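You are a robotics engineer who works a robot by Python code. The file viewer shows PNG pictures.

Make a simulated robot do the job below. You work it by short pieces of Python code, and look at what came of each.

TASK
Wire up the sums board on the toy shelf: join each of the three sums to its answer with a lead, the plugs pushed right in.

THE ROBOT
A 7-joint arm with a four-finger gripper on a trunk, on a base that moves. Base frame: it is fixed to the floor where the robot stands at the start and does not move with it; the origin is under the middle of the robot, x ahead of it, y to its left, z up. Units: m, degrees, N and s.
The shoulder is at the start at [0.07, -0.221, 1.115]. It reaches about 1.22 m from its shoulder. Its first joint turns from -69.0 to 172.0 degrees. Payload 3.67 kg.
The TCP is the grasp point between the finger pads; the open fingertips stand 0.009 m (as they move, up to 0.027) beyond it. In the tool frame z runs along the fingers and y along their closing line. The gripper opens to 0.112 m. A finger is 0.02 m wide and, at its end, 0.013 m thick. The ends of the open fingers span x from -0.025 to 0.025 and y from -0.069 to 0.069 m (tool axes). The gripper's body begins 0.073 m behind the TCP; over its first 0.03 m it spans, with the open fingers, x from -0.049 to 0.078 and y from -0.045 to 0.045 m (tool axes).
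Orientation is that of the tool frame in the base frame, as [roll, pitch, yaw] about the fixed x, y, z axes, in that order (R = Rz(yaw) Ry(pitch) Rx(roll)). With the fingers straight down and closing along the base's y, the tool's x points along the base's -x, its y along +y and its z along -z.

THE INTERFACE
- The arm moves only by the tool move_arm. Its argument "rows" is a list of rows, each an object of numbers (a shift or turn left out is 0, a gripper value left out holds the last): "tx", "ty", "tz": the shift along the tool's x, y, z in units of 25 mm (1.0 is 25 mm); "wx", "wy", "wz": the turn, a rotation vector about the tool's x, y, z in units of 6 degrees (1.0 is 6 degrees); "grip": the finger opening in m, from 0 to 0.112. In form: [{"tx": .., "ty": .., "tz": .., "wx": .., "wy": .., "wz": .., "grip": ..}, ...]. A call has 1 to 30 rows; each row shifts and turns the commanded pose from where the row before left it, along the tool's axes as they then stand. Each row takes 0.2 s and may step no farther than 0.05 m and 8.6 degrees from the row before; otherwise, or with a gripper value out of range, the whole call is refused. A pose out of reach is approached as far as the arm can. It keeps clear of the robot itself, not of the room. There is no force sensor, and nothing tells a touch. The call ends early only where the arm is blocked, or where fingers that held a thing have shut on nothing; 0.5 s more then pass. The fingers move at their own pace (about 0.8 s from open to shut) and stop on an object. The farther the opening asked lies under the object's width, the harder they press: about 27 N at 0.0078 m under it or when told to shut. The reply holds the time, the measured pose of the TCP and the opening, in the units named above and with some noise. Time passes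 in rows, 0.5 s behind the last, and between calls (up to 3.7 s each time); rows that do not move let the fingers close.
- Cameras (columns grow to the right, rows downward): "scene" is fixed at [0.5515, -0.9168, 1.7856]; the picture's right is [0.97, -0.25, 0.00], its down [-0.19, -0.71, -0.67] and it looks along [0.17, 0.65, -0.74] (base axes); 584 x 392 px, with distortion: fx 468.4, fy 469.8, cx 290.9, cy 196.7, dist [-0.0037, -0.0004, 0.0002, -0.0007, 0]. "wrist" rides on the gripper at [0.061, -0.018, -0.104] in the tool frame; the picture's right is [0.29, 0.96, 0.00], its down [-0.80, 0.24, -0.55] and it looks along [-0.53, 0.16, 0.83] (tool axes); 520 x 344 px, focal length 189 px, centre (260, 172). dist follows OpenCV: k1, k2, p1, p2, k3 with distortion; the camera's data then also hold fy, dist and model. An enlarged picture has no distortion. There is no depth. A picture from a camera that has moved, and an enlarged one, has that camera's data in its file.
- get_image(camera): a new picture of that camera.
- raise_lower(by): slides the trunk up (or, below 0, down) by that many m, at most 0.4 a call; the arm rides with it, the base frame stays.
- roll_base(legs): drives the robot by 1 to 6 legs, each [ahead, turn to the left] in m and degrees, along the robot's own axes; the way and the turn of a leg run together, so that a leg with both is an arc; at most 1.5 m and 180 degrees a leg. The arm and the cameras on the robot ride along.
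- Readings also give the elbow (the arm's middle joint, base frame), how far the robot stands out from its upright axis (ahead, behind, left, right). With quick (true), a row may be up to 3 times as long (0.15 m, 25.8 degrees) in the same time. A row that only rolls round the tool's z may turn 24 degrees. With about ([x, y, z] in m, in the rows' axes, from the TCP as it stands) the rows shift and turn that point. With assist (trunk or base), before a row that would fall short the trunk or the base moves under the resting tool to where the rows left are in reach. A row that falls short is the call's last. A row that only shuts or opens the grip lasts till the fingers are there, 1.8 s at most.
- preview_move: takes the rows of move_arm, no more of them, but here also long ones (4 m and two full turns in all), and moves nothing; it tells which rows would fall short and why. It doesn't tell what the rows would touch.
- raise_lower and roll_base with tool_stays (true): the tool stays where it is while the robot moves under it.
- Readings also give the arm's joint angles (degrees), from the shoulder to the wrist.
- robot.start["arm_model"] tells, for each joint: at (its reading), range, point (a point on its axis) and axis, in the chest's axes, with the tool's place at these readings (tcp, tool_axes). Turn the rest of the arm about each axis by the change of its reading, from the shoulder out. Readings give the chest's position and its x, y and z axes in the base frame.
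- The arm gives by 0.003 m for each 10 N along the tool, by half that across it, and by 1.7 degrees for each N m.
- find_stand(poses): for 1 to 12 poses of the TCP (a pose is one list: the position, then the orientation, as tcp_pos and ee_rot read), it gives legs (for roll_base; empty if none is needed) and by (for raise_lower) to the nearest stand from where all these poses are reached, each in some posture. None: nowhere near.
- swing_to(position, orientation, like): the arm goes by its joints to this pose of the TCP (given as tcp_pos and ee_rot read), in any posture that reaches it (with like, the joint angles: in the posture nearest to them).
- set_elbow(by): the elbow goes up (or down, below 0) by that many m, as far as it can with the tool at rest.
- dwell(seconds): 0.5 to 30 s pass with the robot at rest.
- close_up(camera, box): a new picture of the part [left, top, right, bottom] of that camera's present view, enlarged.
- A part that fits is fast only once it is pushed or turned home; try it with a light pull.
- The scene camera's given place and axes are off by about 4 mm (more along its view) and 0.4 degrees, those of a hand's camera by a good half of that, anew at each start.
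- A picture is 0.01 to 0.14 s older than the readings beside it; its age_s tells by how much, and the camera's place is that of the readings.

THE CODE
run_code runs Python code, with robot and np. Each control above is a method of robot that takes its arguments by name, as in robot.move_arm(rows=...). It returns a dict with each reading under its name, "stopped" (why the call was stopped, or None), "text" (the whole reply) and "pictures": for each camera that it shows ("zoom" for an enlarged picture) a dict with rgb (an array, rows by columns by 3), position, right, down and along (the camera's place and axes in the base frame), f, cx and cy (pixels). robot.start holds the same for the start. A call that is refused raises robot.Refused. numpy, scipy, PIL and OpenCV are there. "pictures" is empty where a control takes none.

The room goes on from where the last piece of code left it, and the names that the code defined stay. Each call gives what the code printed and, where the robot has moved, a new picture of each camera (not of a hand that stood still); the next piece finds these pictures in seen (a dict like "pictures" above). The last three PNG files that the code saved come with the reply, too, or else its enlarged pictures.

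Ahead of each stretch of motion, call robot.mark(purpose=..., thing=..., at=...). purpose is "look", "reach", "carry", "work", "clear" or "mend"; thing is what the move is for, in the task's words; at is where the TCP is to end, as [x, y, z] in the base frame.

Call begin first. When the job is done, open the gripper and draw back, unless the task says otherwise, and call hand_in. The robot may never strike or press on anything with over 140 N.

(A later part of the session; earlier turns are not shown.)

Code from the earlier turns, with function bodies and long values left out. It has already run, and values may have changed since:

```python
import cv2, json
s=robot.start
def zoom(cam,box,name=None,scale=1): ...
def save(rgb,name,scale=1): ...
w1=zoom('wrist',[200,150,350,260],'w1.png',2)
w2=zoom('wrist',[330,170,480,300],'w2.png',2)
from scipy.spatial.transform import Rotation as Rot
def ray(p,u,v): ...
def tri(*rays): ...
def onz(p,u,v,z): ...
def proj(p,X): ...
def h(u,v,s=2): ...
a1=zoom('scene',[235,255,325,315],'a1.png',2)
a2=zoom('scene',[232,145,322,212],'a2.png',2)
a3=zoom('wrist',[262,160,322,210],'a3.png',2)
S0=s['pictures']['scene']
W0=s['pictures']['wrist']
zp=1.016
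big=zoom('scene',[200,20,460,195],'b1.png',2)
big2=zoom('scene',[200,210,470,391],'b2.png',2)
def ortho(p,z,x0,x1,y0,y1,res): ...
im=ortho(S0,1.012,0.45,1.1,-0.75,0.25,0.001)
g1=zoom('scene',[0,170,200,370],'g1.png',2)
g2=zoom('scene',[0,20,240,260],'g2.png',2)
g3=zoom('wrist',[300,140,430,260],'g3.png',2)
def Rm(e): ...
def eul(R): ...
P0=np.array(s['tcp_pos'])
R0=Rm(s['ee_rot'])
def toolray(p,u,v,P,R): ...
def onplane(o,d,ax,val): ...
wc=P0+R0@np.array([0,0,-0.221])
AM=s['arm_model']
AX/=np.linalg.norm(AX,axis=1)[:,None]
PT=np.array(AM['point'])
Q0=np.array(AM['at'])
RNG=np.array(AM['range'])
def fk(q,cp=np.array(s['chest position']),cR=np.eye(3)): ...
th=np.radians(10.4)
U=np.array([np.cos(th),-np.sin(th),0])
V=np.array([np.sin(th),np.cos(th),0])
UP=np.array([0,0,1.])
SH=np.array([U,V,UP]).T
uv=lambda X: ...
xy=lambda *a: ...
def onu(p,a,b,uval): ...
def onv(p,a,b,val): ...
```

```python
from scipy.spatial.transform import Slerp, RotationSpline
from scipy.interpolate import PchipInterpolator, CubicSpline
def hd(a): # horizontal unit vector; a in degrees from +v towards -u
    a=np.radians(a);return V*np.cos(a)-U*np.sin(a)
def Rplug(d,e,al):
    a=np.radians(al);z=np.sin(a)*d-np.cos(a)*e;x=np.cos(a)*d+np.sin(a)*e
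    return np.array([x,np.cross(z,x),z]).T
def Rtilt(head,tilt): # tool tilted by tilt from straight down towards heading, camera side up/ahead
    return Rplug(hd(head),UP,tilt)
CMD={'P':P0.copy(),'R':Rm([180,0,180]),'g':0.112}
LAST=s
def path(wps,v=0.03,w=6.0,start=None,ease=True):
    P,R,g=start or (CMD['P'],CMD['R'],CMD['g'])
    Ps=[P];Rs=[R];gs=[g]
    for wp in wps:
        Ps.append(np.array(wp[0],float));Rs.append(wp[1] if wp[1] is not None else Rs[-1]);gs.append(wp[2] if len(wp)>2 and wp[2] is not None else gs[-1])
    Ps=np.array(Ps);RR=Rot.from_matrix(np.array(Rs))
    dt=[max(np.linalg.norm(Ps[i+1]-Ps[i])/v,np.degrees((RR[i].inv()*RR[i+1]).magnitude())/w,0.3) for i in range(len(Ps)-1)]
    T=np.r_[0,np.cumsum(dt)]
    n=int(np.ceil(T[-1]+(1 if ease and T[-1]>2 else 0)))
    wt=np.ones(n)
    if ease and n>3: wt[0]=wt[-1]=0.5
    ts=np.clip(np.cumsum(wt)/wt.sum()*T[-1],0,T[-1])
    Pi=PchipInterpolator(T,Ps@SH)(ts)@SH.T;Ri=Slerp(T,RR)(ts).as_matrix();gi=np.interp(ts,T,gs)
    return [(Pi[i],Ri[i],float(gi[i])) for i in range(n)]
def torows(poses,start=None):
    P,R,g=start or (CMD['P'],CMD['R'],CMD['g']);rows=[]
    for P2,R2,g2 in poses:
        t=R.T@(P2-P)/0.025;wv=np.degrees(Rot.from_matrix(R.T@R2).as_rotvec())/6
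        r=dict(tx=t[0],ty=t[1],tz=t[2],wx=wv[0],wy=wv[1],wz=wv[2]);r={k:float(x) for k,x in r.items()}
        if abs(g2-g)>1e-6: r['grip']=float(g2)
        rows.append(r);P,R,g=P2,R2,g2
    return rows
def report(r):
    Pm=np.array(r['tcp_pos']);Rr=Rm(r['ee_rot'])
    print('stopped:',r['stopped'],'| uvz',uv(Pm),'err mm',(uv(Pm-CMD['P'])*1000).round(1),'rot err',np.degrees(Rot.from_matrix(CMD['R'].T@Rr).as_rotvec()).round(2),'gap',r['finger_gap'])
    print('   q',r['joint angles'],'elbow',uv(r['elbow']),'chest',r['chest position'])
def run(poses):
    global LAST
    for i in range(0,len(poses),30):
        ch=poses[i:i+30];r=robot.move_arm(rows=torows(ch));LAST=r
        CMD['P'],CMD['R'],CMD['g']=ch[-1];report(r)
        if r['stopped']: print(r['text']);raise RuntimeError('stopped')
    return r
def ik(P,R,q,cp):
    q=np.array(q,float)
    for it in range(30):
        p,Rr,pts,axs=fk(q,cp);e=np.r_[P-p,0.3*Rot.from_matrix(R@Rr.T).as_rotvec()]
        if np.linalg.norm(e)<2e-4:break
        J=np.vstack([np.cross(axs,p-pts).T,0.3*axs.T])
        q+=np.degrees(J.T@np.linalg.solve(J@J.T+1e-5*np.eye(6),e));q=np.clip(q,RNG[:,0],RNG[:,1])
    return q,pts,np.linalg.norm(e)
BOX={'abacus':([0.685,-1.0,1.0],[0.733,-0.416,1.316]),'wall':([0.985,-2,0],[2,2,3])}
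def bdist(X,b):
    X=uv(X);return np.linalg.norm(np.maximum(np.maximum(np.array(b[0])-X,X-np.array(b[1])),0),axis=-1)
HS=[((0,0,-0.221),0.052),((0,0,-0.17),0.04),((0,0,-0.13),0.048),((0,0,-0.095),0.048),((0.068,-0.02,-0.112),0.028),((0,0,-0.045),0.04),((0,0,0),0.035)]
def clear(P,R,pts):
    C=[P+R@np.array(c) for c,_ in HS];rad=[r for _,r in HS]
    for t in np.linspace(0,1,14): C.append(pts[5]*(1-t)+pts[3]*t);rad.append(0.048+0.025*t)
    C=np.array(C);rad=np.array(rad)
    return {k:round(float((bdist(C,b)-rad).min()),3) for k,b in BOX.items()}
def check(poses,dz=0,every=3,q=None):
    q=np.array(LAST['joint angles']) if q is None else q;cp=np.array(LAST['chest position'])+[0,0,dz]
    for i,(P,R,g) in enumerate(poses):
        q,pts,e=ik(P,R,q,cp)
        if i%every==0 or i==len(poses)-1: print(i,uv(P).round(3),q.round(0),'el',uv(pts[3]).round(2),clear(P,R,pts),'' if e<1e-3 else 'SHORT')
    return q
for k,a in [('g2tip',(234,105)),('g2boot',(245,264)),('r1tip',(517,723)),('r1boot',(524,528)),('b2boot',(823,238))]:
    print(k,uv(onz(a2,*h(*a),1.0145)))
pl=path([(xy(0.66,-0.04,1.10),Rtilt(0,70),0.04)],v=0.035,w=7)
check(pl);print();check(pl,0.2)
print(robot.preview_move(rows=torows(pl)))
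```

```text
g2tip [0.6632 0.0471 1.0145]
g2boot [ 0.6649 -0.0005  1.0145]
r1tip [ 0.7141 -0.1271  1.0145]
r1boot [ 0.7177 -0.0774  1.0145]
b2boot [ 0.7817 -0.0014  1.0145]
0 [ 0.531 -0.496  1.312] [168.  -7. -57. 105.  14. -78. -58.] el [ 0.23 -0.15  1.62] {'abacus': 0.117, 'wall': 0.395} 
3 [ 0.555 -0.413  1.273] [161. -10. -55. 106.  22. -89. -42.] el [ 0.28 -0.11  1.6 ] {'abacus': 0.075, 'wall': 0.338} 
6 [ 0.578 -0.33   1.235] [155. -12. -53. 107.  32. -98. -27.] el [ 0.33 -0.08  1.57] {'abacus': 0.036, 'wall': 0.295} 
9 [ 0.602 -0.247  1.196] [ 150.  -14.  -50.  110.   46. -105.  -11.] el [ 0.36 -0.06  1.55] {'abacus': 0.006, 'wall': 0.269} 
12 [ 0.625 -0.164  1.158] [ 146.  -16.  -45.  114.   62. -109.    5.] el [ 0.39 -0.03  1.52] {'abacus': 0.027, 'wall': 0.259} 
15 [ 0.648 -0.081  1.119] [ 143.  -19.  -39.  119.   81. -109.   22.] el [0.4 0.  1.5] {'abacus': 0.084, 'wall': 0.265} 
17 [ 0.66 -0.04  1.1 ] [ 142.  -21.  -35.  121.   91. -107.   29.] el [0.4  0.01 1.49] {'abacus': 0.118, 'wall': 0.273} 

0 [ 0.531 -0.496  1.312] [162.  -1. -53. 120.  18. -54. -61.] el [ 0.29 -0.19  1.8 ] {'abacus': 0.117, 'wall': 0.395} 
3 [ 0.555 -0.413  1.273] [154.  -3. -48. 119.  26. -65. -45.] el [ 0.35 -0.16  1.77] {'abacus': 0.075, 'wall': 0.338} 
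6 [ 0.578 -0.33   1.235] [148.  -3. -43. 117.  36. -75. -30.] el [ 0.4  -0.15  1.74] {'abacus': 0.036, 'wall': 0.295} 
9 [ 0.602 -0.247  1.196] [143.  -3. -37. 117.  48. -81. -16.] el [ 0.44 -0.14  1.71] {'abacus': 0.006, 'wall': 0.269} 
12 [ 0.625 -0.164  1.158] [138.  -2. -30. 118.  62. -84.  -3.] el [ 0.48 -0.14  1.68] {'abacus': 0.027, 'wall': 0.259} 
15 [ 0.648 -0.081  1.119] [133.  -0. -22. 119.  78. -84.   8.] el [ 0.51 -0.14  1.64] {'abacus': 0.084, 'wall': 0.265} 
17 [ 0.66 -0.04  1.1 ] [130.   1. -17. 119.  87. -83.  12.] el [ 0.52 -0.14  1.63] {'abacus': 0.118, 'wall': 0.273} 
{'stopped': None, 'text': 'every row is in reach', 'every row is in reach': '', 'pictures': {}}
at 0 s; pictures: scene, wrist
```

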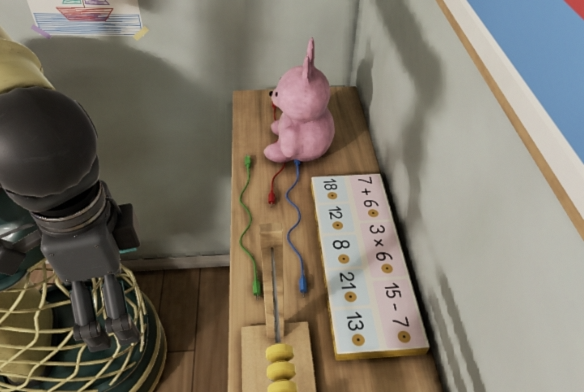

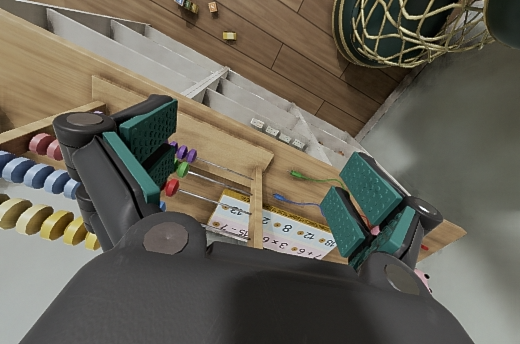

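```python
AL=69.0;ZS=1.008;ZB=1.036;RP=0.0068
TIPZ=0.0268
def face_in_tool(al,s1,h0):
    a=np.radians(al);d=np.array([np.cos(a),0,np.sin(a)]);e=np.array([np.sin(a),0,-np.cos(a)])
    return np.array([-0.025,0,TIPZ])+(RP-h0)*e+s1*d,d,e
FT,DT,ET=face_in_tool(AL,0.018,0.001)
def pickpose(face,head,al=AL,s1=0.018,h0=0.001):
    R=Rtilt(head,al);return np.array(face)-R@face_in_tool(al,s1,h0)[0],R
def inspose(sock,head):
    R=Rplug(-UP,hd(head),AL);return np.array(sock)-R@FT,R
seq=[('G2',pickpose(xy(.664,.034,1.015),0)),('8',inspose(xy(.848,-.289,ZB),0)),('G1',pickpose(xy(.678,-.342,1.015),180)),('15-7',inspose(xy(.927,-.455,ZB),45)),
('R2',pickpose(xy(.737,.265,1.015),0)),('18',inspose(xy(.848,-.122,ZB),0)),('R1',pickpose(xy(.715,-.113,1.015),180)),('3x6',inspose(xy(.927,-.316,ZB),120)),
('B2',pickpose(xy(.783,.034,1.015),0)),('7+6',inspose(xy(.927,-.177,ZB),30)),('B1',pickpose(xy(.765,-.342,1.015),180)),('13',inspose(xy(.848,-.455,ZB),20))]
for dz in (0.15,0.26):
    print('dz',dz);q=np.array(s['joint angles']);cp=np.array(s['chest position'])+[0,0,dz];st=(CMD['P'],CMD['R'],0.1)
    for nm,(P,R) in seq:
        qs=[]
        for P2,R2,g in path([(P,R)],start=st):
            q,pts,e=ik(P2,R2,q,cp);qs.append(q.copy())
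        st=(P,R,0.1);print(nm,q.round(0),uv(pts[3]).round(2),clear(P,R,pts),round(e,4),'min|q6|',np.abs(np.array(qs)[:,5]).min().round())
```

```text
dz 0.15
G2 [130.  -4. -15. 119.  92. -83.  13.] [ 0.52 -0.1   1.57] {'abacus': 0.159, 'wall': 0.269} 0.0 min|q6| 59.0
8 [123. -23. -42.  93.  35. -48.  66.] [0.5  0.05 1.51] {'abacus': 0.157, 'wall': 0.085} 0.0012 min|q6| 48.0
G1 [127. -23. -18. 116. -54. -50. -28.] [0.47 0.06 1.53] {'abacus': 0.073, 'wall': 0.255} 0.0002 min|q6| 49.0
15-7 [133.   9. -26.  89.   4. -26.  30.] [ 0.52 -0.23  1.59] {'abacus': 0.035, 'wall': 0.042} 0.0001 min|q6| 26.0
R2 [112.  26.  42. 103.  62. -24.  35.] [ 0.59 -0.33  1.42] {'abacus': 0.093, 'wall': 0.196} 0.0 min|q6| 24.0
18 [130. -23. -21.  89.  13. -50.  94.] [0.46 0.05 1.55] {'abacus': 0.306, 'wall': 0.085} 0.0004 min|q6| 24.0
R1 [127. -18.   8.  99. -53. -81. -25.] [0.49 0.03 1.53] {'abacus': 0.302, 'wall': 0.218} 0.0001 min|q6| 51.0
3x6 [140.  40.   7.  93. -38. -32. -16.] [ 0.45 -0.48  1.55] {'abacus': -0.019, 'wall': 0.047} 0.0 min|q6| 32.0
B2 [119.  42.  29. 102.  38. -39.  49.] [ 0.53 -0.47  1.43] {'abacus': 0.013, 'wall': 0.15} 0.0 min|q6| 33.0
7+6 [131. -12. -16.  87.  -0. -38.  70.] [ 0.5  -0.04  1.57] {'abacus': 0.284, 'wall': 0.037} 0.0 min|q6| 38.0
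B1 [126.  -9. -10. 103. -64. -64. -28.] [ 0.53 -0.05  1.54] {'abacus': 0.078, 'wall': 0.168} 0.0001 min|q6| 39.0
13 [135.   5. -27.  97.  -6. -29.  64.] [ 0.5  -0.2   1.61] {'abacus': 0.04, 'wall': 0.11} 0.0001 min|q6| 29.0
dz 0.26
G2 [119.   8.  -6. 114.  89. -71.   6.] [ 0.58 -0.19  1.6 ] {'abacus': 0.159, 'wall': 0.269} 0.0 min|q6| 46.0
8 [113. -23. -43.  92.  42. -42.  64.] [0.53 0.06 1.54] {'abacus': 0.157, 'wall': 0.085} 0.0018 min|q6| 42.0
G1 [115. -23. -19. 110. -54. -48. -21.] [0.52 0.07 1.54] {'abacus': 0.073, 'wall': 0.255} 0.0002 min|q6| 44.0
15-7 [124.  11. -22.  88.   1. -19.  34.] [ 0.56 -0.24  1.63] {'abacus': 0.042, 'wall': 0.042} 0.0001 min|q6| 19.0
R2 [ 96.  29.  51.  98.  49. -19.  35.] [ 0.61 -0.35  1.4 ] {'abacus': 0.061, 'wall': 0.196} 0.0 min|q6| 19.0
18 [121. -23. -21.  88.  15. -43.  96.] [0.5  0.06 1.6 ] {'abacus': 0.306, 'wall': 0.085} 0.0009 min|q6| 19.0
R1 [116. -21.   3.  94. -51. -76. -21.] [0.52 0.06 1.56] {'abacus': 0.302, 'wall': 0.218} 0.0001 min|q6| 44.0
3x6 [130.  40.   8.  92. -38. -23. -17.] [ 0.5  -0.47  1.61] {'abacus': -0.004, 'wall': 0.047} 0.0 min|q6| 23.0
B2 [106.  43.  35.  97.  36. -37.  43.] [ 0.55 -0.47  1.45] {'abacus': 0.003, 'wall': 0.15} 0.0 min|q6| 25.0
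7+6 [122. -13. -18.  86.   3. -31.  70.] [ 0.53 -0.02  1.61] {'abacus': 0.284, 'wall': 0.037} 0.0 min|q6| 31.0
B1 [114. -12. -14.  98. -60. -59. -24.] [ 0.56 -0.02  1.55] {'abacus': 0.078, 'wall': 0.168} 0.0001 min|q6| 32.0
13 [125.   5. -26.  96.  -1. -21.  63.] [ 0.55 -0.19  1.65] {'abacus': 0.044, 'wall': 0.11} 0.0001 min|q6| 21.0
at 0 s; pictures: none, as the robot has not moved
```

```python
VIEWS={}
def camR(p): return np.array([p['right'],p['down'],p['along']],float).T
def avgcam(n=8):
    ps=[robot.get_image(camera='wrist')['pictures']['wrist'] for _ in range(n)]
    pos=np.array([p['position'] for p in ps]);RR=Rot.from_matrix(np.array([camR(p) for p in ps]));M=RR.mean()
    return pos.mean(0),M.as_matrix(),pos.std(0),np.degrees((M.inv()*RR).as_rotvec()).std(0),ps[-1]
def setcam(p,pos,R):
    p=dict(p);p['position']=pos;p['right'],p['down'],p['along']=R.T;return p
c=avgcam();print(c[:4]);print(robot.get_image(camera='wrist').keys())
VIEWS['w0']=dict(pos=c[0],R=c[1],full=setcam(c[4],c[0],c[1]),cmd=dict(CMD))
robot.mark(purpose='reach',thing='green lead, first plug',at=[float(x) for x in seq[0][1][0]])
r=robot.raise_lower(by=0.18,tool_stays=True);LAST=r;report(r)
Rf=Rtilt(2,AL);sl=Slerp([0,1],Rot.from_matrix(np.array([CMD['R'],Rf])))
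pl=path([(xy(0.585,-0.25,1.235),sl(0.35).as_matrix(),0.08),(xy(0.655,-0.07,1.13),sl(0.85).as_matrix(),0.04),(xy(0.665,-0.025,1.085),Rf,0.034)],v=0.035,w=7)
check(pl,every=2)
run(pl[:9]);rest=pl[9:]
```

```text
(array([ 0.367 , -0.6165,  1.422 ]), array([[-0.2893,  0.7964,  0.531 ],
       [ 0.9572,  0.2407,  0.1606],
       [ 0.0001,  0.5548, -0.832 ]]), array([0., 0., 0.]), array([0., 0., 0.]))
dict_keys(['stopped', 'text', 'taken', 'pictures'])
stopped: None | uvz [ 0.5275 -0.5106  1.3176] err mm [-0.  -0.4 -0.4] rot err [0. 0. 0.] gap 0.112
   q [164.5, -1.6, -54.0, 118.8, 16.6, -54.3, -62.8] elbow [ 0.2705 -0.1929  1.7921] chest [0.0007, -0.0003, 1.2942]
0 [ 0.531 -0.492  1.313] [164.  -3. -53. 119.  18. -56. -61.] el [ 0.28 -0.18  1.79] {'abacus': 0.119, 'wall': 0.397} 
2 [ 0.544 -0.421  1.294] [160.  -7. -49. 121.  23. -61. -52.] el [ 0.3  -0.14  1.77] {'abacus': 0.098, 'wall': 0.366} 
4 [ 0.558 -0.355  1.274] [156.  -9. -45. 121.  29. -67. -43.] el [ 0.32 -0.11  1.76] {'abacus': 0.081, 'wall': 0.336} 
6 [ 0.573 -0.294  1.253] [153. -11. -41. 120.  35. -72. -35.] el [ 0.35 -0.08  1.74] {'abacus': 0.084, 'wall': 0.309} 
8 [ 0.588 -0.241  1.231] [150. -12. -37. 120.  41. -76. -26.] el [ 0.37 -0.07  1.72] {'abacus': 0.094, 'wall': 0.285} 
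10 [ 0.606 -0.193  1.208] [146. -11. -34. 118.  48. -81. -16.] el [ 0.4  -0.07  1.71] {'abacus': 0.076, 'wall': 0.262} 
12 [ 0.624 -0.149  1.184] [143.  -9. -31. 117.  57. -84.  -7.] el [ 0.43 -0.08  1.69] {'abacus': 0.073, 'wall': 0.245} 
14 [ 0.642 -0.109  1.159] [139.  -8. -28. 116.  65. -86.   1.] el [ 0.46 -0.09  1.66] {'abacus': 0.086, 'wall': 0.238} 
16 [ 0.655 -0.07   1.13 ] [135.  -6. -24. 117.  75. -86.   8.] el [ 0.48 -0.1   1.64] {'abacus': 0.105, 'wall': 0.241} 
18 [ 0.663 -0.034  1.095] [131.  -4. -19. 118.  85. -85.  13.] el [ 0.51 -0.11  1.61] {'abacus': 0.127, 'wall': 0.256} 
19 [ 0.665 -0.025  1.085] [130.  -3. -18. 118.  88. -85.  14.] el [ 0.52 -0.11  1.6 ] {'abacus': 0.133, 'wall': 0.261} 
stopped: None | uvz [ 0.5887 -0.2394  1.2316] err mm [0.8 1.2 0.8] rot err [-0.   -0.07 -0.01] gap 0.0784
   q [149.5, -12.7, -38.2, 119.5, 41.9, -76.9, -26.9] elbow [ 0.3704 -0.0612  1.72  ] chest [0.0007, 0.0001, 1.2945]
at 6 s; pictures: scene, wrist
```

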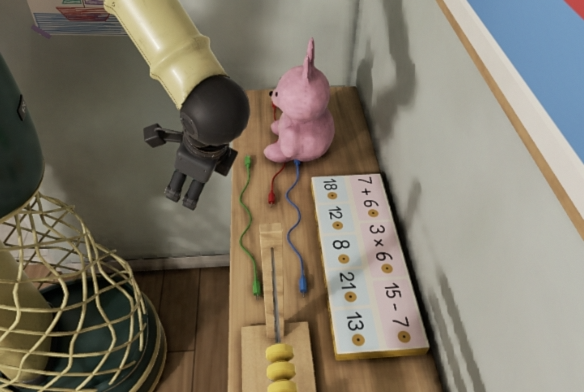

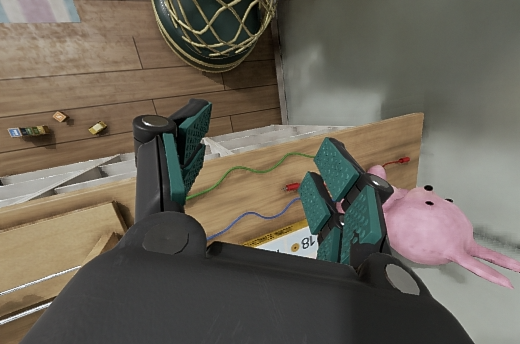

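```python
import time
SZ={'wrist':(520,344),'scene':(584,392)}
def zat(cam,px,k=6):
    W,H=SZ[cam];bw,bh=W/k,H/k
    l=float(np.clip(px[0]-bw/2,0,W-bw));t=float(np.clip(px[1]-bh/2,0,H-bh))
    return robot.close_up(camera=cam,box=[int(round(l)),int(round(t)),min(W,int(round(l+bw))),min(H,int(round(t+bh)))])['pictures']['zoom']
def cur(cam): return robot.get_image(camera=cam)['pictures'][cam]
def tile(p,px,half=60,sc=4,label='',marks=()):
    u0,v0=int(round(px[0]))-half,int(round(px[1]))-half
    M=np.array([[sc,0,-u0*sc],[0,sc,-v0*sc]],float)
    im=cv2.warpAffine(np.ascontiguousarray(p['rgb']).astype(np.uint8),M,(2*half*sc,2*half*sc),flags=cv2.INTER_CUBIC)
    st=10 if half<=40 else (20 if half<=90 else 40)
    for a in range((u0//st+1)*st,u0+2*half,st):
        cv2.line(im,((a-u0)*sc,0),((a-u0)*sc,8),(255,255,0),1);cv2.putText(im,str(a),((a-u0)*sc-12,20),0,0.38,(255,255,0))
        for b in range((v0//st+1)*st,v0+2*half,st): cv2.circle(im,((a-u0)*sc,(b-v0)*sc),1,(255,255,0),-1)
    for b in range((v0//st+1)*st,v0+2*half,st):
        cv2.line(im,(0,(b-v0)*sc),(8,(b-v0)*sc),(255,255,0),1);cv2.putText(im,str(b),(10,(b-v0)*sc+4),0,0.38,(255,255,0))
    for m in marks:
        m=np.atleast_2d(m);q=((m-[u0,v0])*sc*16).round().astype(np.int32)
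        if len(m)==1: cv2.drawMarker(im,tuple(int(x) for x in q[0]//16),(255,0,255),cv2.MARKER_CROSS,11,1)
        else: cv2.polylines(im,[q],False,(0,255,255),1,cv2.LINE_AA,4)
    cv2.putText(im,label,(40,im.shape[0]-8),0,0.55,(255,255,255),1)
    return im
def montage(ts,name,cols=3):
    while len(ts)%cols: ts=ts+[np.zeros_like(ts[0])]
    save(np.vstack([np.hstack(ts[i:i+cols]) for i in range(0,len(ts),cols)]),name)
SOCK={'18':xy(.8476,-.122,ZB),'12':xy(.8476,-.2053,ZB),'8':xy(.8476,-.289,ZB),'21':xy(.8476,-.372,ZB),'13':xy(.8476,-.455,ZB),'7+6':xy(.927,-.177,ZB),'3x6':xy(.927,-.316,ZB),'15-7':xy(.927,-.455,ZB)}
def findsock(p,X):
    # ellipse of the orange ring, fitted as a circle in the board's plane
    res=0.0001;n=200
    im=ortho(p,X[2],X[0]-n*res,X[0]+(n-.5)*res,X[1]-(n-.5)*res,X[1]+n*res,res).astype(float)
    im=cv2.GaussianBlur(im,(0,0),1.5);f=im[...,0]-im[...,2];sat=f/(im[...,0]+10)
    m0=(sat>0.4)&(im[...,1]>0.5*im[...,0])&(im[...,1]<0.92*im[...,0])
    if m0.sum()<3000: return None
    m=((f>0.55*np.median(f[m0]))&(im[...,1]>0.5*im[...,0])).astype(np.uint8)
    cs,_=cv2.findContours(m,cv2.RETR_EXTERNAL,cv2.CHAIN_APPROX_NONE)
    pts=np.vstack([c[:,0] for c in cs if len(c)>100]).astype(float);best=None;rng=np.random.default_rng(0)
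    def circ(q):
        a=np.linalg.lstsq(np.c_[2*q,np.ones(len(q))],(q**2).sum(1),rcond=None)[0];return a[:2],np.sqrt(max(a[2]+a[:2]@a[:2],0))
    for _ in range(400):
        c,rr=circ(pts[rng.choice(len(pts),3,replace=False)])
        if not 90<rr<140: continue
        inl=np.abs(np.linalg.norm(pts-c,axis=1)-rr)<3.5
        if best is None or inl.sum()>best.sum(): best=inl
    if best is None: return None
    for _ in range(3):
        c,rr=circ(pts[best]);best=np.abs(np.linalg.norm(pts-c,axis=1)-rr)<4
    ang=np.arctan2(*(pts[best]-c).T);cover=len(set((ang*36/2/np.pi//1).astype(int)))/36
    Xc=np.array([X[0]+(c[0]-n)*res,X[1]-(c[1]-n)*res,X[2]])
    return proj(p,Xc),rr*res,cover
OBS=[] # (view, point, normalised xy)
def addobs(view,name,p,px):
    global OBS
    OBS=[o for o in OBS if not(o[0]==view and o[1]==name)]
    OBS.append((view,name,np.array([(px[0]-p['cx'])/p['f'],(px[1]-p['cy'])/p.get('fy',p['f'])])))
def newview(name):
    p=cur('wrist');VIEWS[name]=dict(pos=np.array(p['position']),R=Rot.from_matrix(camR(p)).as_matrix(),full=p,cmd=dict(CMD),P=np.array(LAST['tcp_pos']),Rt=Rm(LAST['ee_rot']),z={});return p
def sockobs(view,cam,names=None,mincover=0.7):
    p0=cur(cam);ts=[]
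    for k in names or SOCK:
        X=SOCK[k]
        if (X-p0['position'])@p0['along']<0.03: continue
        px=proj(p0,X)
        if not(5<px[0]<SZ[cam][0]-5 and 5<px[1]<SZ[cam][1]-5): continue
        p=zat(cam,px,6 if cam=='scene' or np.linalg.norm(X-p0['position'])>0.16 else 4);f=findsock(p,X)
        if f is None: continue
        print(view,k,f[0].round(1),'r %.4f cover %.2f'%f[1:])
        if f[2]>=mincover: addobs(view,k,p,f[0]);ts.append(tile(p,f[0],50,3,view+' '+k,[f[0]]))
    return ts
t0=time.time()
ts=sockobs('scene','scene');print(time.time()-t0)
p=newview('w1');ts+=sockobs('w1','wrist')
for k in ['18','12','8','13','7+6','15-7']:
    f=findsock(w1,SOCK[k]);print(k,f)
    if f and f[2]>0.6: addobs('w0',k,w1,f[0])
montage(ts,'m.png')
VIEWS['w1']['z']['plush']=zoom('wrist',[370,170,520,300],'p1.png',2)
VIEWS['w1']['z']['r2']=zat('wrist',(405,140));VIEWS['w1']['z']['r1']=zat('wrist',(290,187))
save(np.hstack([cv2.resize(VIEWS['w1']['z'][k]['rgb'],None,fx=1.5,fy=1.5) for k in('r2','r1')]),'p2.png')
v=VIEWS['w1'];print(v['Rt'].T@(v['pos']-v['P']),v['Rt'].T@v['R'])
```

```text
scene 18 [290.  195.5] r 0.0107 cover 1.00
scene 12 [292.1 197.3] r 0.0107 cover 1.00
scene 8 [292. 197.] r 0.0108 cover 1.00
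scene 21 [291.1 196.1] r 0.0108 cover 1.00
scene 13 [289.5 193.9] r 0.0108 cover 1.00
scene 7+6 [289.  198.8] r 0.0109 cover 1.00
scene 3x6 [290.9 197.5] r 0.0109 cover 1.00
scene 15-7 [288.3 196.1] r 0.0110 cover 1.00
4.339579343795776
w1 18 [267.2 166.4] r 0.0106 cover 1.00
18 (array([406.9454, 282.717 ]), np.float64(0.010290621934092269), 1.0)
12 (array([339.3434, 259.2559]), np.float64(0.010262104044113454), 1.0)
8 (array([266.9233, 234.0323]), np.float64(0.010303767545214546), 1.0)
13 (array([104.9969, 177.7632]), np.float64(0.01037792319079335), 0.5)
7+6 (array([320.2502, 309.5692]), np.float64(0.010777343235231477), 1.0)
15-7 (array([ 75.6189, 231.4962]), np.float64(0.011016622843036247), 1.0)
[ 0.061  -0.0188 -0.1041] [[ 0.2878 -0.7979 -0.5297]
 [ 0.9577  0.239   0.1602]
 [-0.0012 -0.5534  0.8329]]
at 6 s; pictures: m.png, p1.png, p2.png
```

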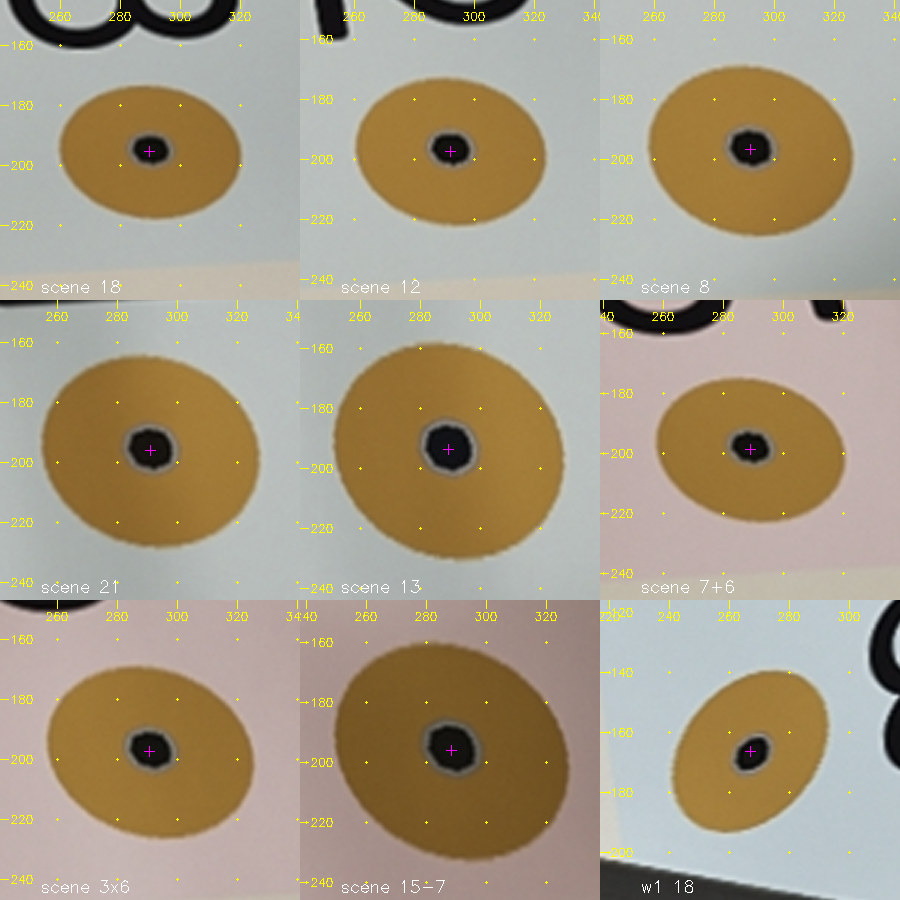

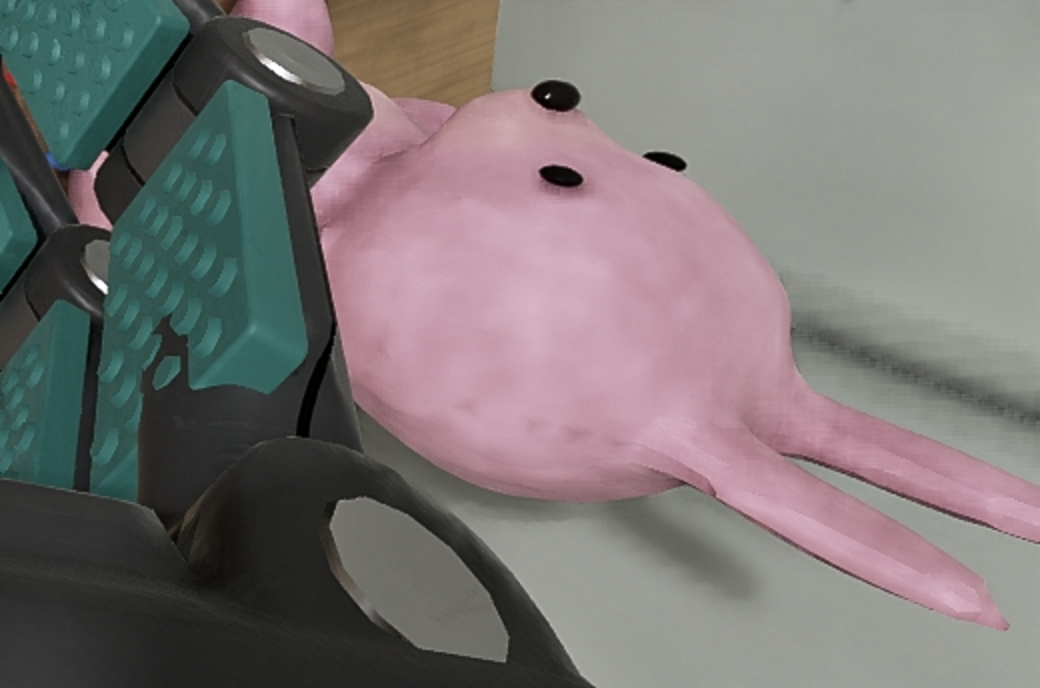

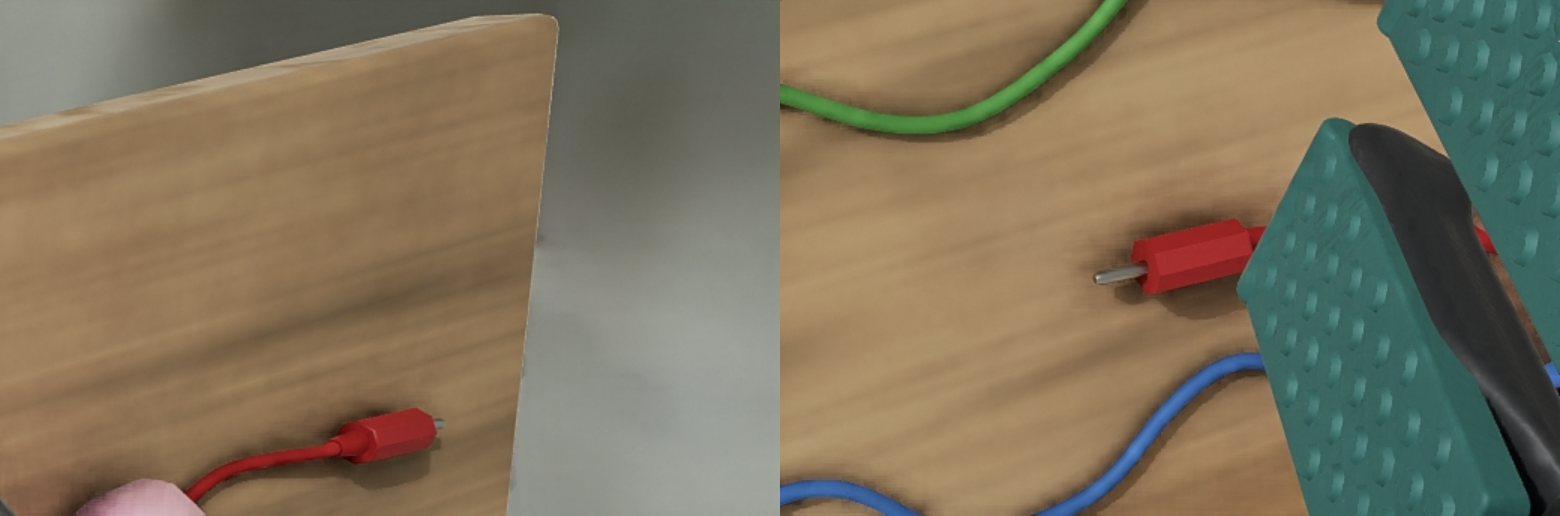

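```python
zz=VIEWS['w1']['z']
addobs('w1','nose',zz['plush'],h(556,96));addobs('w1','eye',zz['plush'],h(561,176));addobs('w1','ear1',zz['plush'],h(1007,628))
addobs('w1','r1tip',zz['r1'],h(1095-780,279,1.5));addobs('w1','r2tip',zz['r2'],h(443,424,1.5));addobs('w1','r2boot',zz['r2'],h(335,448,1.5))
addobs('w0','nose',w2,h(636,563))
addobs('w0','g1tip',a3,h(451,149));addobs('w0','b1tip',a3,h(233,465));addobs('scene','g1tip',a1,h(289,587));addobs('scene','b1tip',a1,h(889,548))
addobs('scene','r1tip',a2,h(517,722));addobs('scene','g2tip',a2,h(234,106))
sp=zoom('scene',[255,35,352,100],'sp.png',2)
VIEWS['w1']['z']['grip']=zoom('scene',[130,115,240,215],'sg.png',2)
run(rest[:6]);rest=rest[6:]
p=newview('w2')
```

```text
stopped: None | uvz [ 0.6429 -0.1073  1.1602] err mm [1.  1.4 1.6] rot err [ 0.04  0.16 -0.11] gap 0.0497
   q [138.5, -8.4, -28.2, 116.0, 65.8, -86.8, 0.8] elbow [ 0.4598 -0.0799  1.6598] chest [0.0005, -0.001, 1.2948]
at 7 s; pictures: scene, wrist, sp.png, sg.png
```

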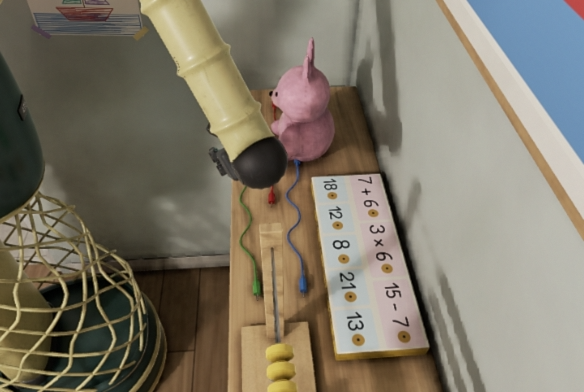

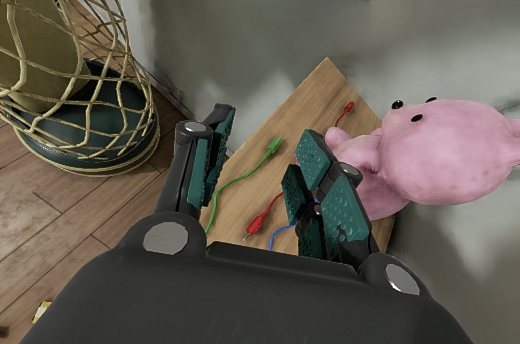

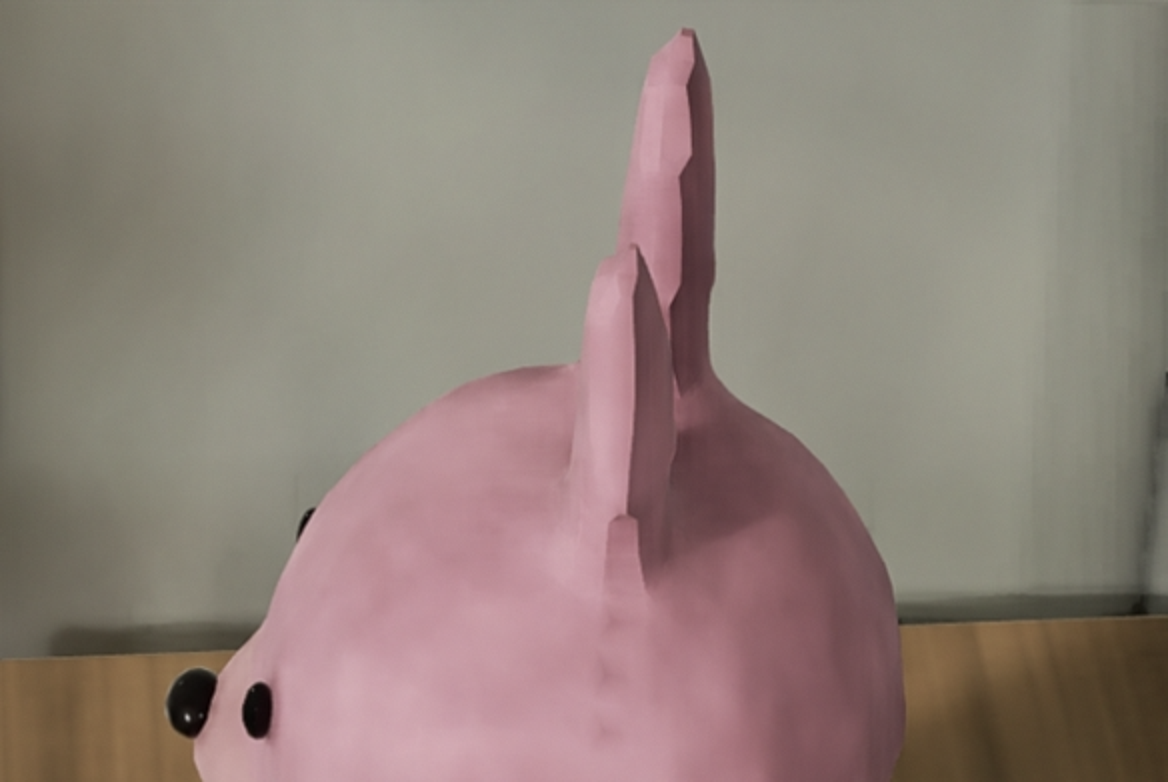

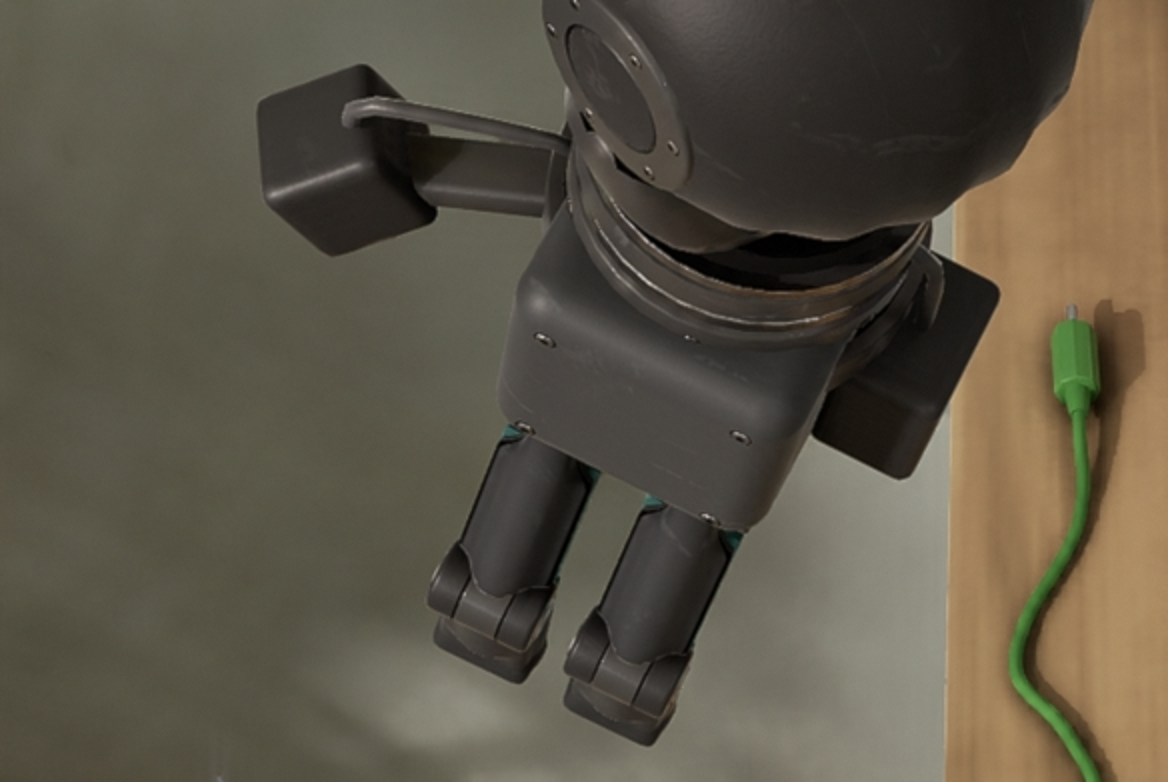

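```python
addobs('scene','nose',sp,h(192,703));addobs('scene','eye',sp,h(257,710));addobs('scene','ear1',sp,h(634,246));addobs('scene','ear2',sp,h(688,30))
zz=VIEWS['w2']['z'];ts=[]
for k,px in [('g2',(275,146)),('r1',(253,228)),('r2',(349,107)),('nose',(406,111)),('fL',(226,112)),('fR',(301,140))]:
    zz[k]=zat('wrist',px);ts.append(tile(zz[k],(260,172),100,2,k))
montage(ts,'m.png')
```

```text
at 7 s; pictures: m.png
```

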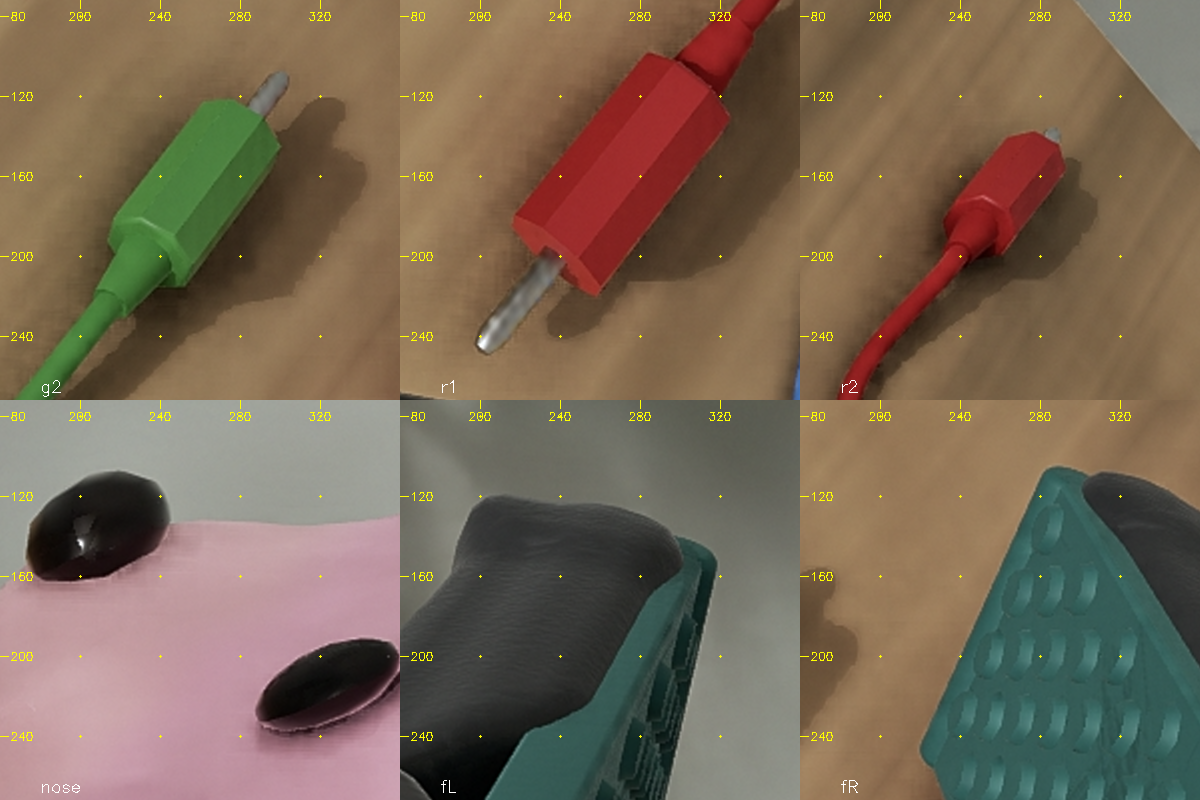

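```python
addobs('w2','g2tip',zz['g2'],(301,110));addobs('w2','g2boot',zz['g2'],(217,224));addobs('w2','r1tip',zz['r1'],(201,246));addobs('w2','r2tip',zz['r2'],(287,138));addobs('w2','r2boot',zz['r2'],(239.5,199))
addobs('w2','nose',zz['nose'],(209,135));addobs('w2','eye',zz['nose'],(324.5,214.5));addobs('scene','g2boot',a2,h(245,266))
run(rest)
p=newview('w3')
from scipy.optimize import least_squares
PTS={}
def camof(view,cal=None):
    cal=CAL if cal is None else cal
    if view=='scene': pos,R,c=np.array(S0['position']),Rot.from_matrix(camR(S0)).as_matrix(),cal[:6]
    else: pos,R,c=VIEWS[view]['pos'],VIEWS[view]['R'],cal[6:12]
    return pos+R@c[:3],R@Rot.from_rotvec(c[3:]).as_matrix()
CAL=np.zeros(12)
def fix(p,cam):
    c=CAL[:6] if cam=='scene' else CAL[6:12];R=Rot.from_matrix(camR(p)).as_matrix()
    return setcam(p,np.array(p['position'])+R@c[:3],R@Rot.from_rotvec(c[3:]).as_matrix())
def BA(verbose=True):
    global CAL,ZB,ZP,COV
    names=sorted({o[1] for o in OBS});views=sorted({o[0] for o in OBS}-{'scene'})
    X0=[];nm=[]
    for n in names:
        rs=[]
        for v,k,xy_ in OBS:
            if k==n: pos,R=camof(v);d=R@np.r_[xy_,1];rs.append((pos,d/np.linalg.norm(d)))
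        if n in SOCK: X0.append(SOCK[n]);nm.append(n)
        elif len(rs)>1: X0.append(tri(*rs)[0]);nm.append(n)
    ob=[o for o in OBS if o[1] in nm];nv=len(views)
    def res(x):
        cal=x[:12];zb,zp=x[12:14];dv=x[14:14+6*nv].reshape(-1,6);X=x[14+6*nv:].reshape(-1,3);r=[]
        cams={'scene':camof('scene',cal)}
        for i,v in enumerate(views):
            pos,R=camof(v,cal);cams[v]=(pos+dv[i,:3],R@Rot.from_rotvec(dv[i,3:]).as_matrix())
        for v,k,m in ob:
            pos,R=cams[v];c=R.T@(X[nm.index(k)]-pos)
            sg=(0.0002 if v=='scene' else 0.0006)*(1 if k in SOCK else 2)*(2 if k in('nose','eye','ear1','ear2') else 1)
            r+=list((c[:2]/c[2]-m)/sg)
        r+=list(cal/np.array([.004,.004,.007,.007,.007,.007,.0022,.0022,.003,.004,.004,.004]))
        r+=list((dv/np.array([.0005]*3+[.001]*3)).ravel())
        for i,k in enumerate(nm):
            if k in SOCK: r.append((X[i,2]-zb)/0.0001)
            if k.endswith('tip') or k.endswith('boot'): r.append((X[i,2]-zp)/0.0003)
        return np.array(r)
    x0=np.r_[CAL,ZB,1.015,np.zeros(6*nv),np.ravel(X0)]
    so=least_squares(res,x0,loss='soft_l1',x_scale=0.001);x=so.x;COV=np.linalg.inv(so.jac.T@so.jac);sd=np.sqrt(np.diag(COV))
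    CAL=x[:12];ZB,ZP=x[12:14];X=x[14+6*nv:].reshape(-1,3)
    for i,v in enumerate(views): VIEWS[v]['dv']=x[14+6*i:20+6*i]
    for i,k in enumerate(nm):
        PTS[k]=X[i]
        if k in SOCK: SOCK[k]=X[i]
    print('cal',(CAL*1000).round(1),'\nsd',(sd[:14]*1000).round(1),'ZB %.4f ZP %.4f'%(ZB,ZP),'cost',round(so.cost,1))
    rr=so.fun[:2*len(ob)].reshape(-1,2)
    print('big res',[(o[0],o[1],r_.round(1)) for o,r_ in zip(ob,rr) if np.abs(r_).max()>2])
    if verbose:
        for k in nm: print(k,uv(PTS[k]))
BA()
def snap(view,names,half=60,sc=3,k=6):
    p0=fix(cur('wrist'),'wrist');ts=[]
    for n in names:
        px=proj(p0,PTS[n])
        if not(0<px[0]<520 and 0<px[1]<344): continue
        z=zat('wrist',px,k);VIEWS[view]['z'][n]=z;q=proj(fix(z,'wrist'),PTS[n]);print(n,q.round(1));ts.append(tile(z,q,half,sc,n,[q]))
    return ts
montage(snap('w3',['g2tip','g2boot','r2tip','r2boot','nose','eye']),'m.png')
```

```text
stopped: None | uvz [ 0.6651 -0.024   1.0858] err mm [0.1 1.  0.8] rot err [ 0.35  0.3  -0.25] gap 0.0352
   q [130.1, -3.6, -18.1, 117.8, 87.8, -85.6, 13.8] elbow [ 0.5196 -0.1062  1.6008] chest [-0.0007, -0.0001, 1.2959]
cal [ 1.9  1.1 -4.2  2.1 -0.1 -7.7  1.2 -0.4 -0.3 -1.1 -0.5  3. ] 
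sd [3.2 3.2 3.5 3.1 3.  4.1 1.6 1.3 2.7 2.6 2.3 3.4 2.6 2.7] ZB 1.0324 ZP 1.0102 cost 5.2
big res []
12 [ 0.8512 -0.2013  1.0324]
13 [ 0.8527 -0.453   1.0324]
15-7 [ 0.9325 -0.4525  1.0324]
18 [ 0.8506 -0.1173  1.0324]
21 [ 0.8522 -0.3691  1.0324]
3x6 [ 0.9316 -0.3126  1.0324]
7+6 [ 0.9308 -0.173   1.0324]
8 [ 0.8516 -0.2853  1.0324]
b1tip [ 0.768  -0.3516  1.0102]
ear1 [0.8034 0.0425 1.2806]
eye [0.739  0.0626 1.1755]
g1tip [ 0.6809 -0.3525  1.0102]
g2boot [0.6658 0.0043 1.0102]
g2tip [0.6634 0.0533 1.0101]
nose [0.7274 0.0944 1.1556]
r1tip [ 0.7156 -0.1224  1.0101]
r2boot [0.7386 0.2342 1.0101]
r2tip [0.7418 0.2835 1.0102]
g2tip [261.  170.1]
g2boot [261.8 173.4]
r2tip [260.6 172.7]
r2boot [258.7 171.6]
nose [261.8  94.4]
at 9 s; pictures: scene, wrist, m.png
```

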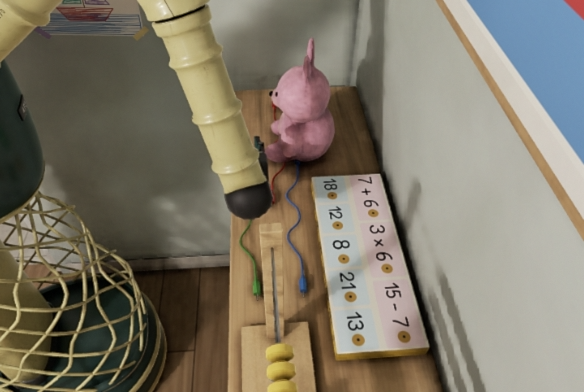

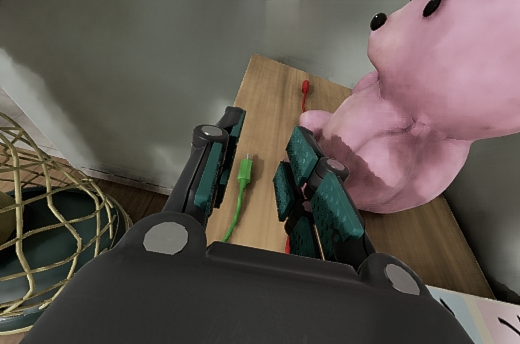

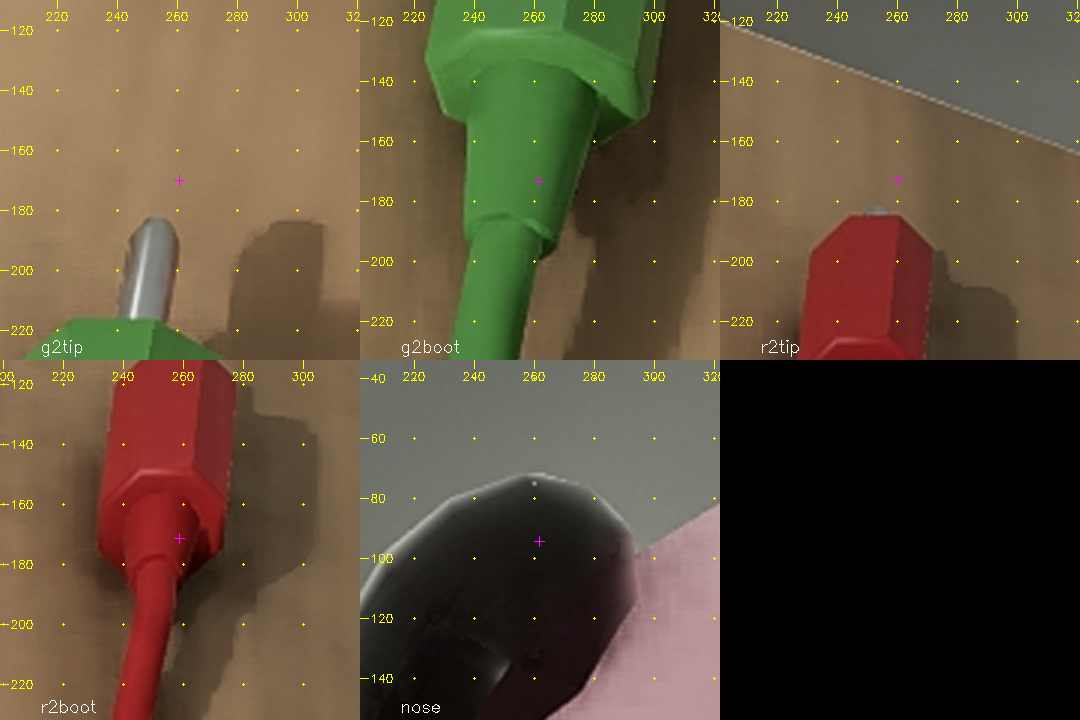

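```python
MNT_R=np.array([[0.2893,0.9572,0],[-0.7964,0.2407,-0.5548],[-0.531,0.1606,0.832]]).T
for k,v in VIEWS.items():
    c=v['cmd'];print(k,'cam in cmd tool',c['R'].T@(v['pos']-c['P']),np.degrees(Rot.from_matrix(c['R'].T@v['R']@MNT_R.T).as_rotvec()).round(2))
    for n,z in v.get('z',{}).items(): print('    ',n,z['position'],z['along'],z['age_s'])
r=robot.get_image(camera='wrist');print(r['text']);p=r['pictures']['wrist'];print(p['position'],p['along'],VIEWS['w3']['pos'],VIEWS['w3']['R'][:,2],seen['wrist']['position'],seen['wrist']['along'])
old=dict(VIEWS['w3']['z'])
montage(snap('w3',['g2tip','g2boot','r2tip','r2boot']),'m.png')
zz=VIEWS['w3']['z'];zz['face']=zoom('wrist',[355,0,460,60],'p1.png',2);zz['f']=zoom('wrist',[180,95,340,230],'p2.png',2)
```

```text
w0 cam in cmd tool [ 0.0598 -0.0195 -0.104 ] [-0.  0. -0.]
w1 cam in cmd tool [ 0.0611 -0.0172 -0.1045] [-0.04  0.05  0.09]
     plush [ 0.4968 -0.3743  1.3426] [ 0.3514  0.2503 -0.9022] 0.09
     r2 [ 0.4968 -0.3743  1.3426] [ 0.3514  0.2503 -0.9022] 0.09
     r1 [ 0.4968 -0.3743  1.3426] [ 0.3514  0.2503 -0.9022] 0.09
     grip [ 0.5515 -0.9168  1.7856] [ 0.1696  0.6524 -0.7387] 0.088
w2 cam in cmd tool [ 0.0627 -0.0164 -0.1036] [ 0.16  0.43 -0.03]
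     g2 [ 0.5856 -0.2763  1.2653] [ 0.2419  0.4292 -0.8703] 0.104
     r1 [ 0.5856 -0.2763  1.2653] [ 0.2419  0.4292 -0.8703] 0.104
     r2 [ 0.5856 -0.2763  1.2653] [ 0.2419  0.4292 -0.8703] 0.104
     nose [ 0.5856 -0.2763  1.2653] [ 0.2419  0.4292 -0.8703] 0.104
     fL [ 0.5856 -0.2763  1.2653] [ 0.2419  0.4292 -0.8703] 0.104
     fR [ 0.5856 -0.2763  1.2653] [ 0.2419  0.4292 -0.8703] 0.104
w3 cam in cmd tool [ 0.061  -0.0178 -0.1035] [ 0.27  0.26 -0.17]
     g2tip [ 0.621 -0.216  1.179] [ 0.2428  0.5615 -0.791 ] 0.101
     g2boot [ 0.621 -0.216  1.179] [ 0.2428  0.5615 -0.791 ] 0.101
     r2tip [ 0.621 -0.216  1.179] [ 0.2428  0.5615 -0.791 ] 0.101
     r2boot [ 0.621 -0.216  1.179] [ 0.2428  0.5615 -0.791 ] 0.101
     nose [ 0.621 -0.216  1.179] [ 0.2428  0.5615 -0.791 ] 0.101
taken
[ 0.621 -0.216  1.179] [ 0.2428  0.5615 -0.791 ] [ 0.621 -0.216  1.179] [ 0.2428  0.5615 -0.7911] [ 0.621 -0.216  1.179] [ 0.2428  0.5615 -0.791 ]
g2tip [261.  170.1]
g2boot [261.8 173.4]
r2tip [260.6 172.7]
r2boot [258.7 171.6]
at 9 s; pictures: m.png, p1.png, p2.png
```

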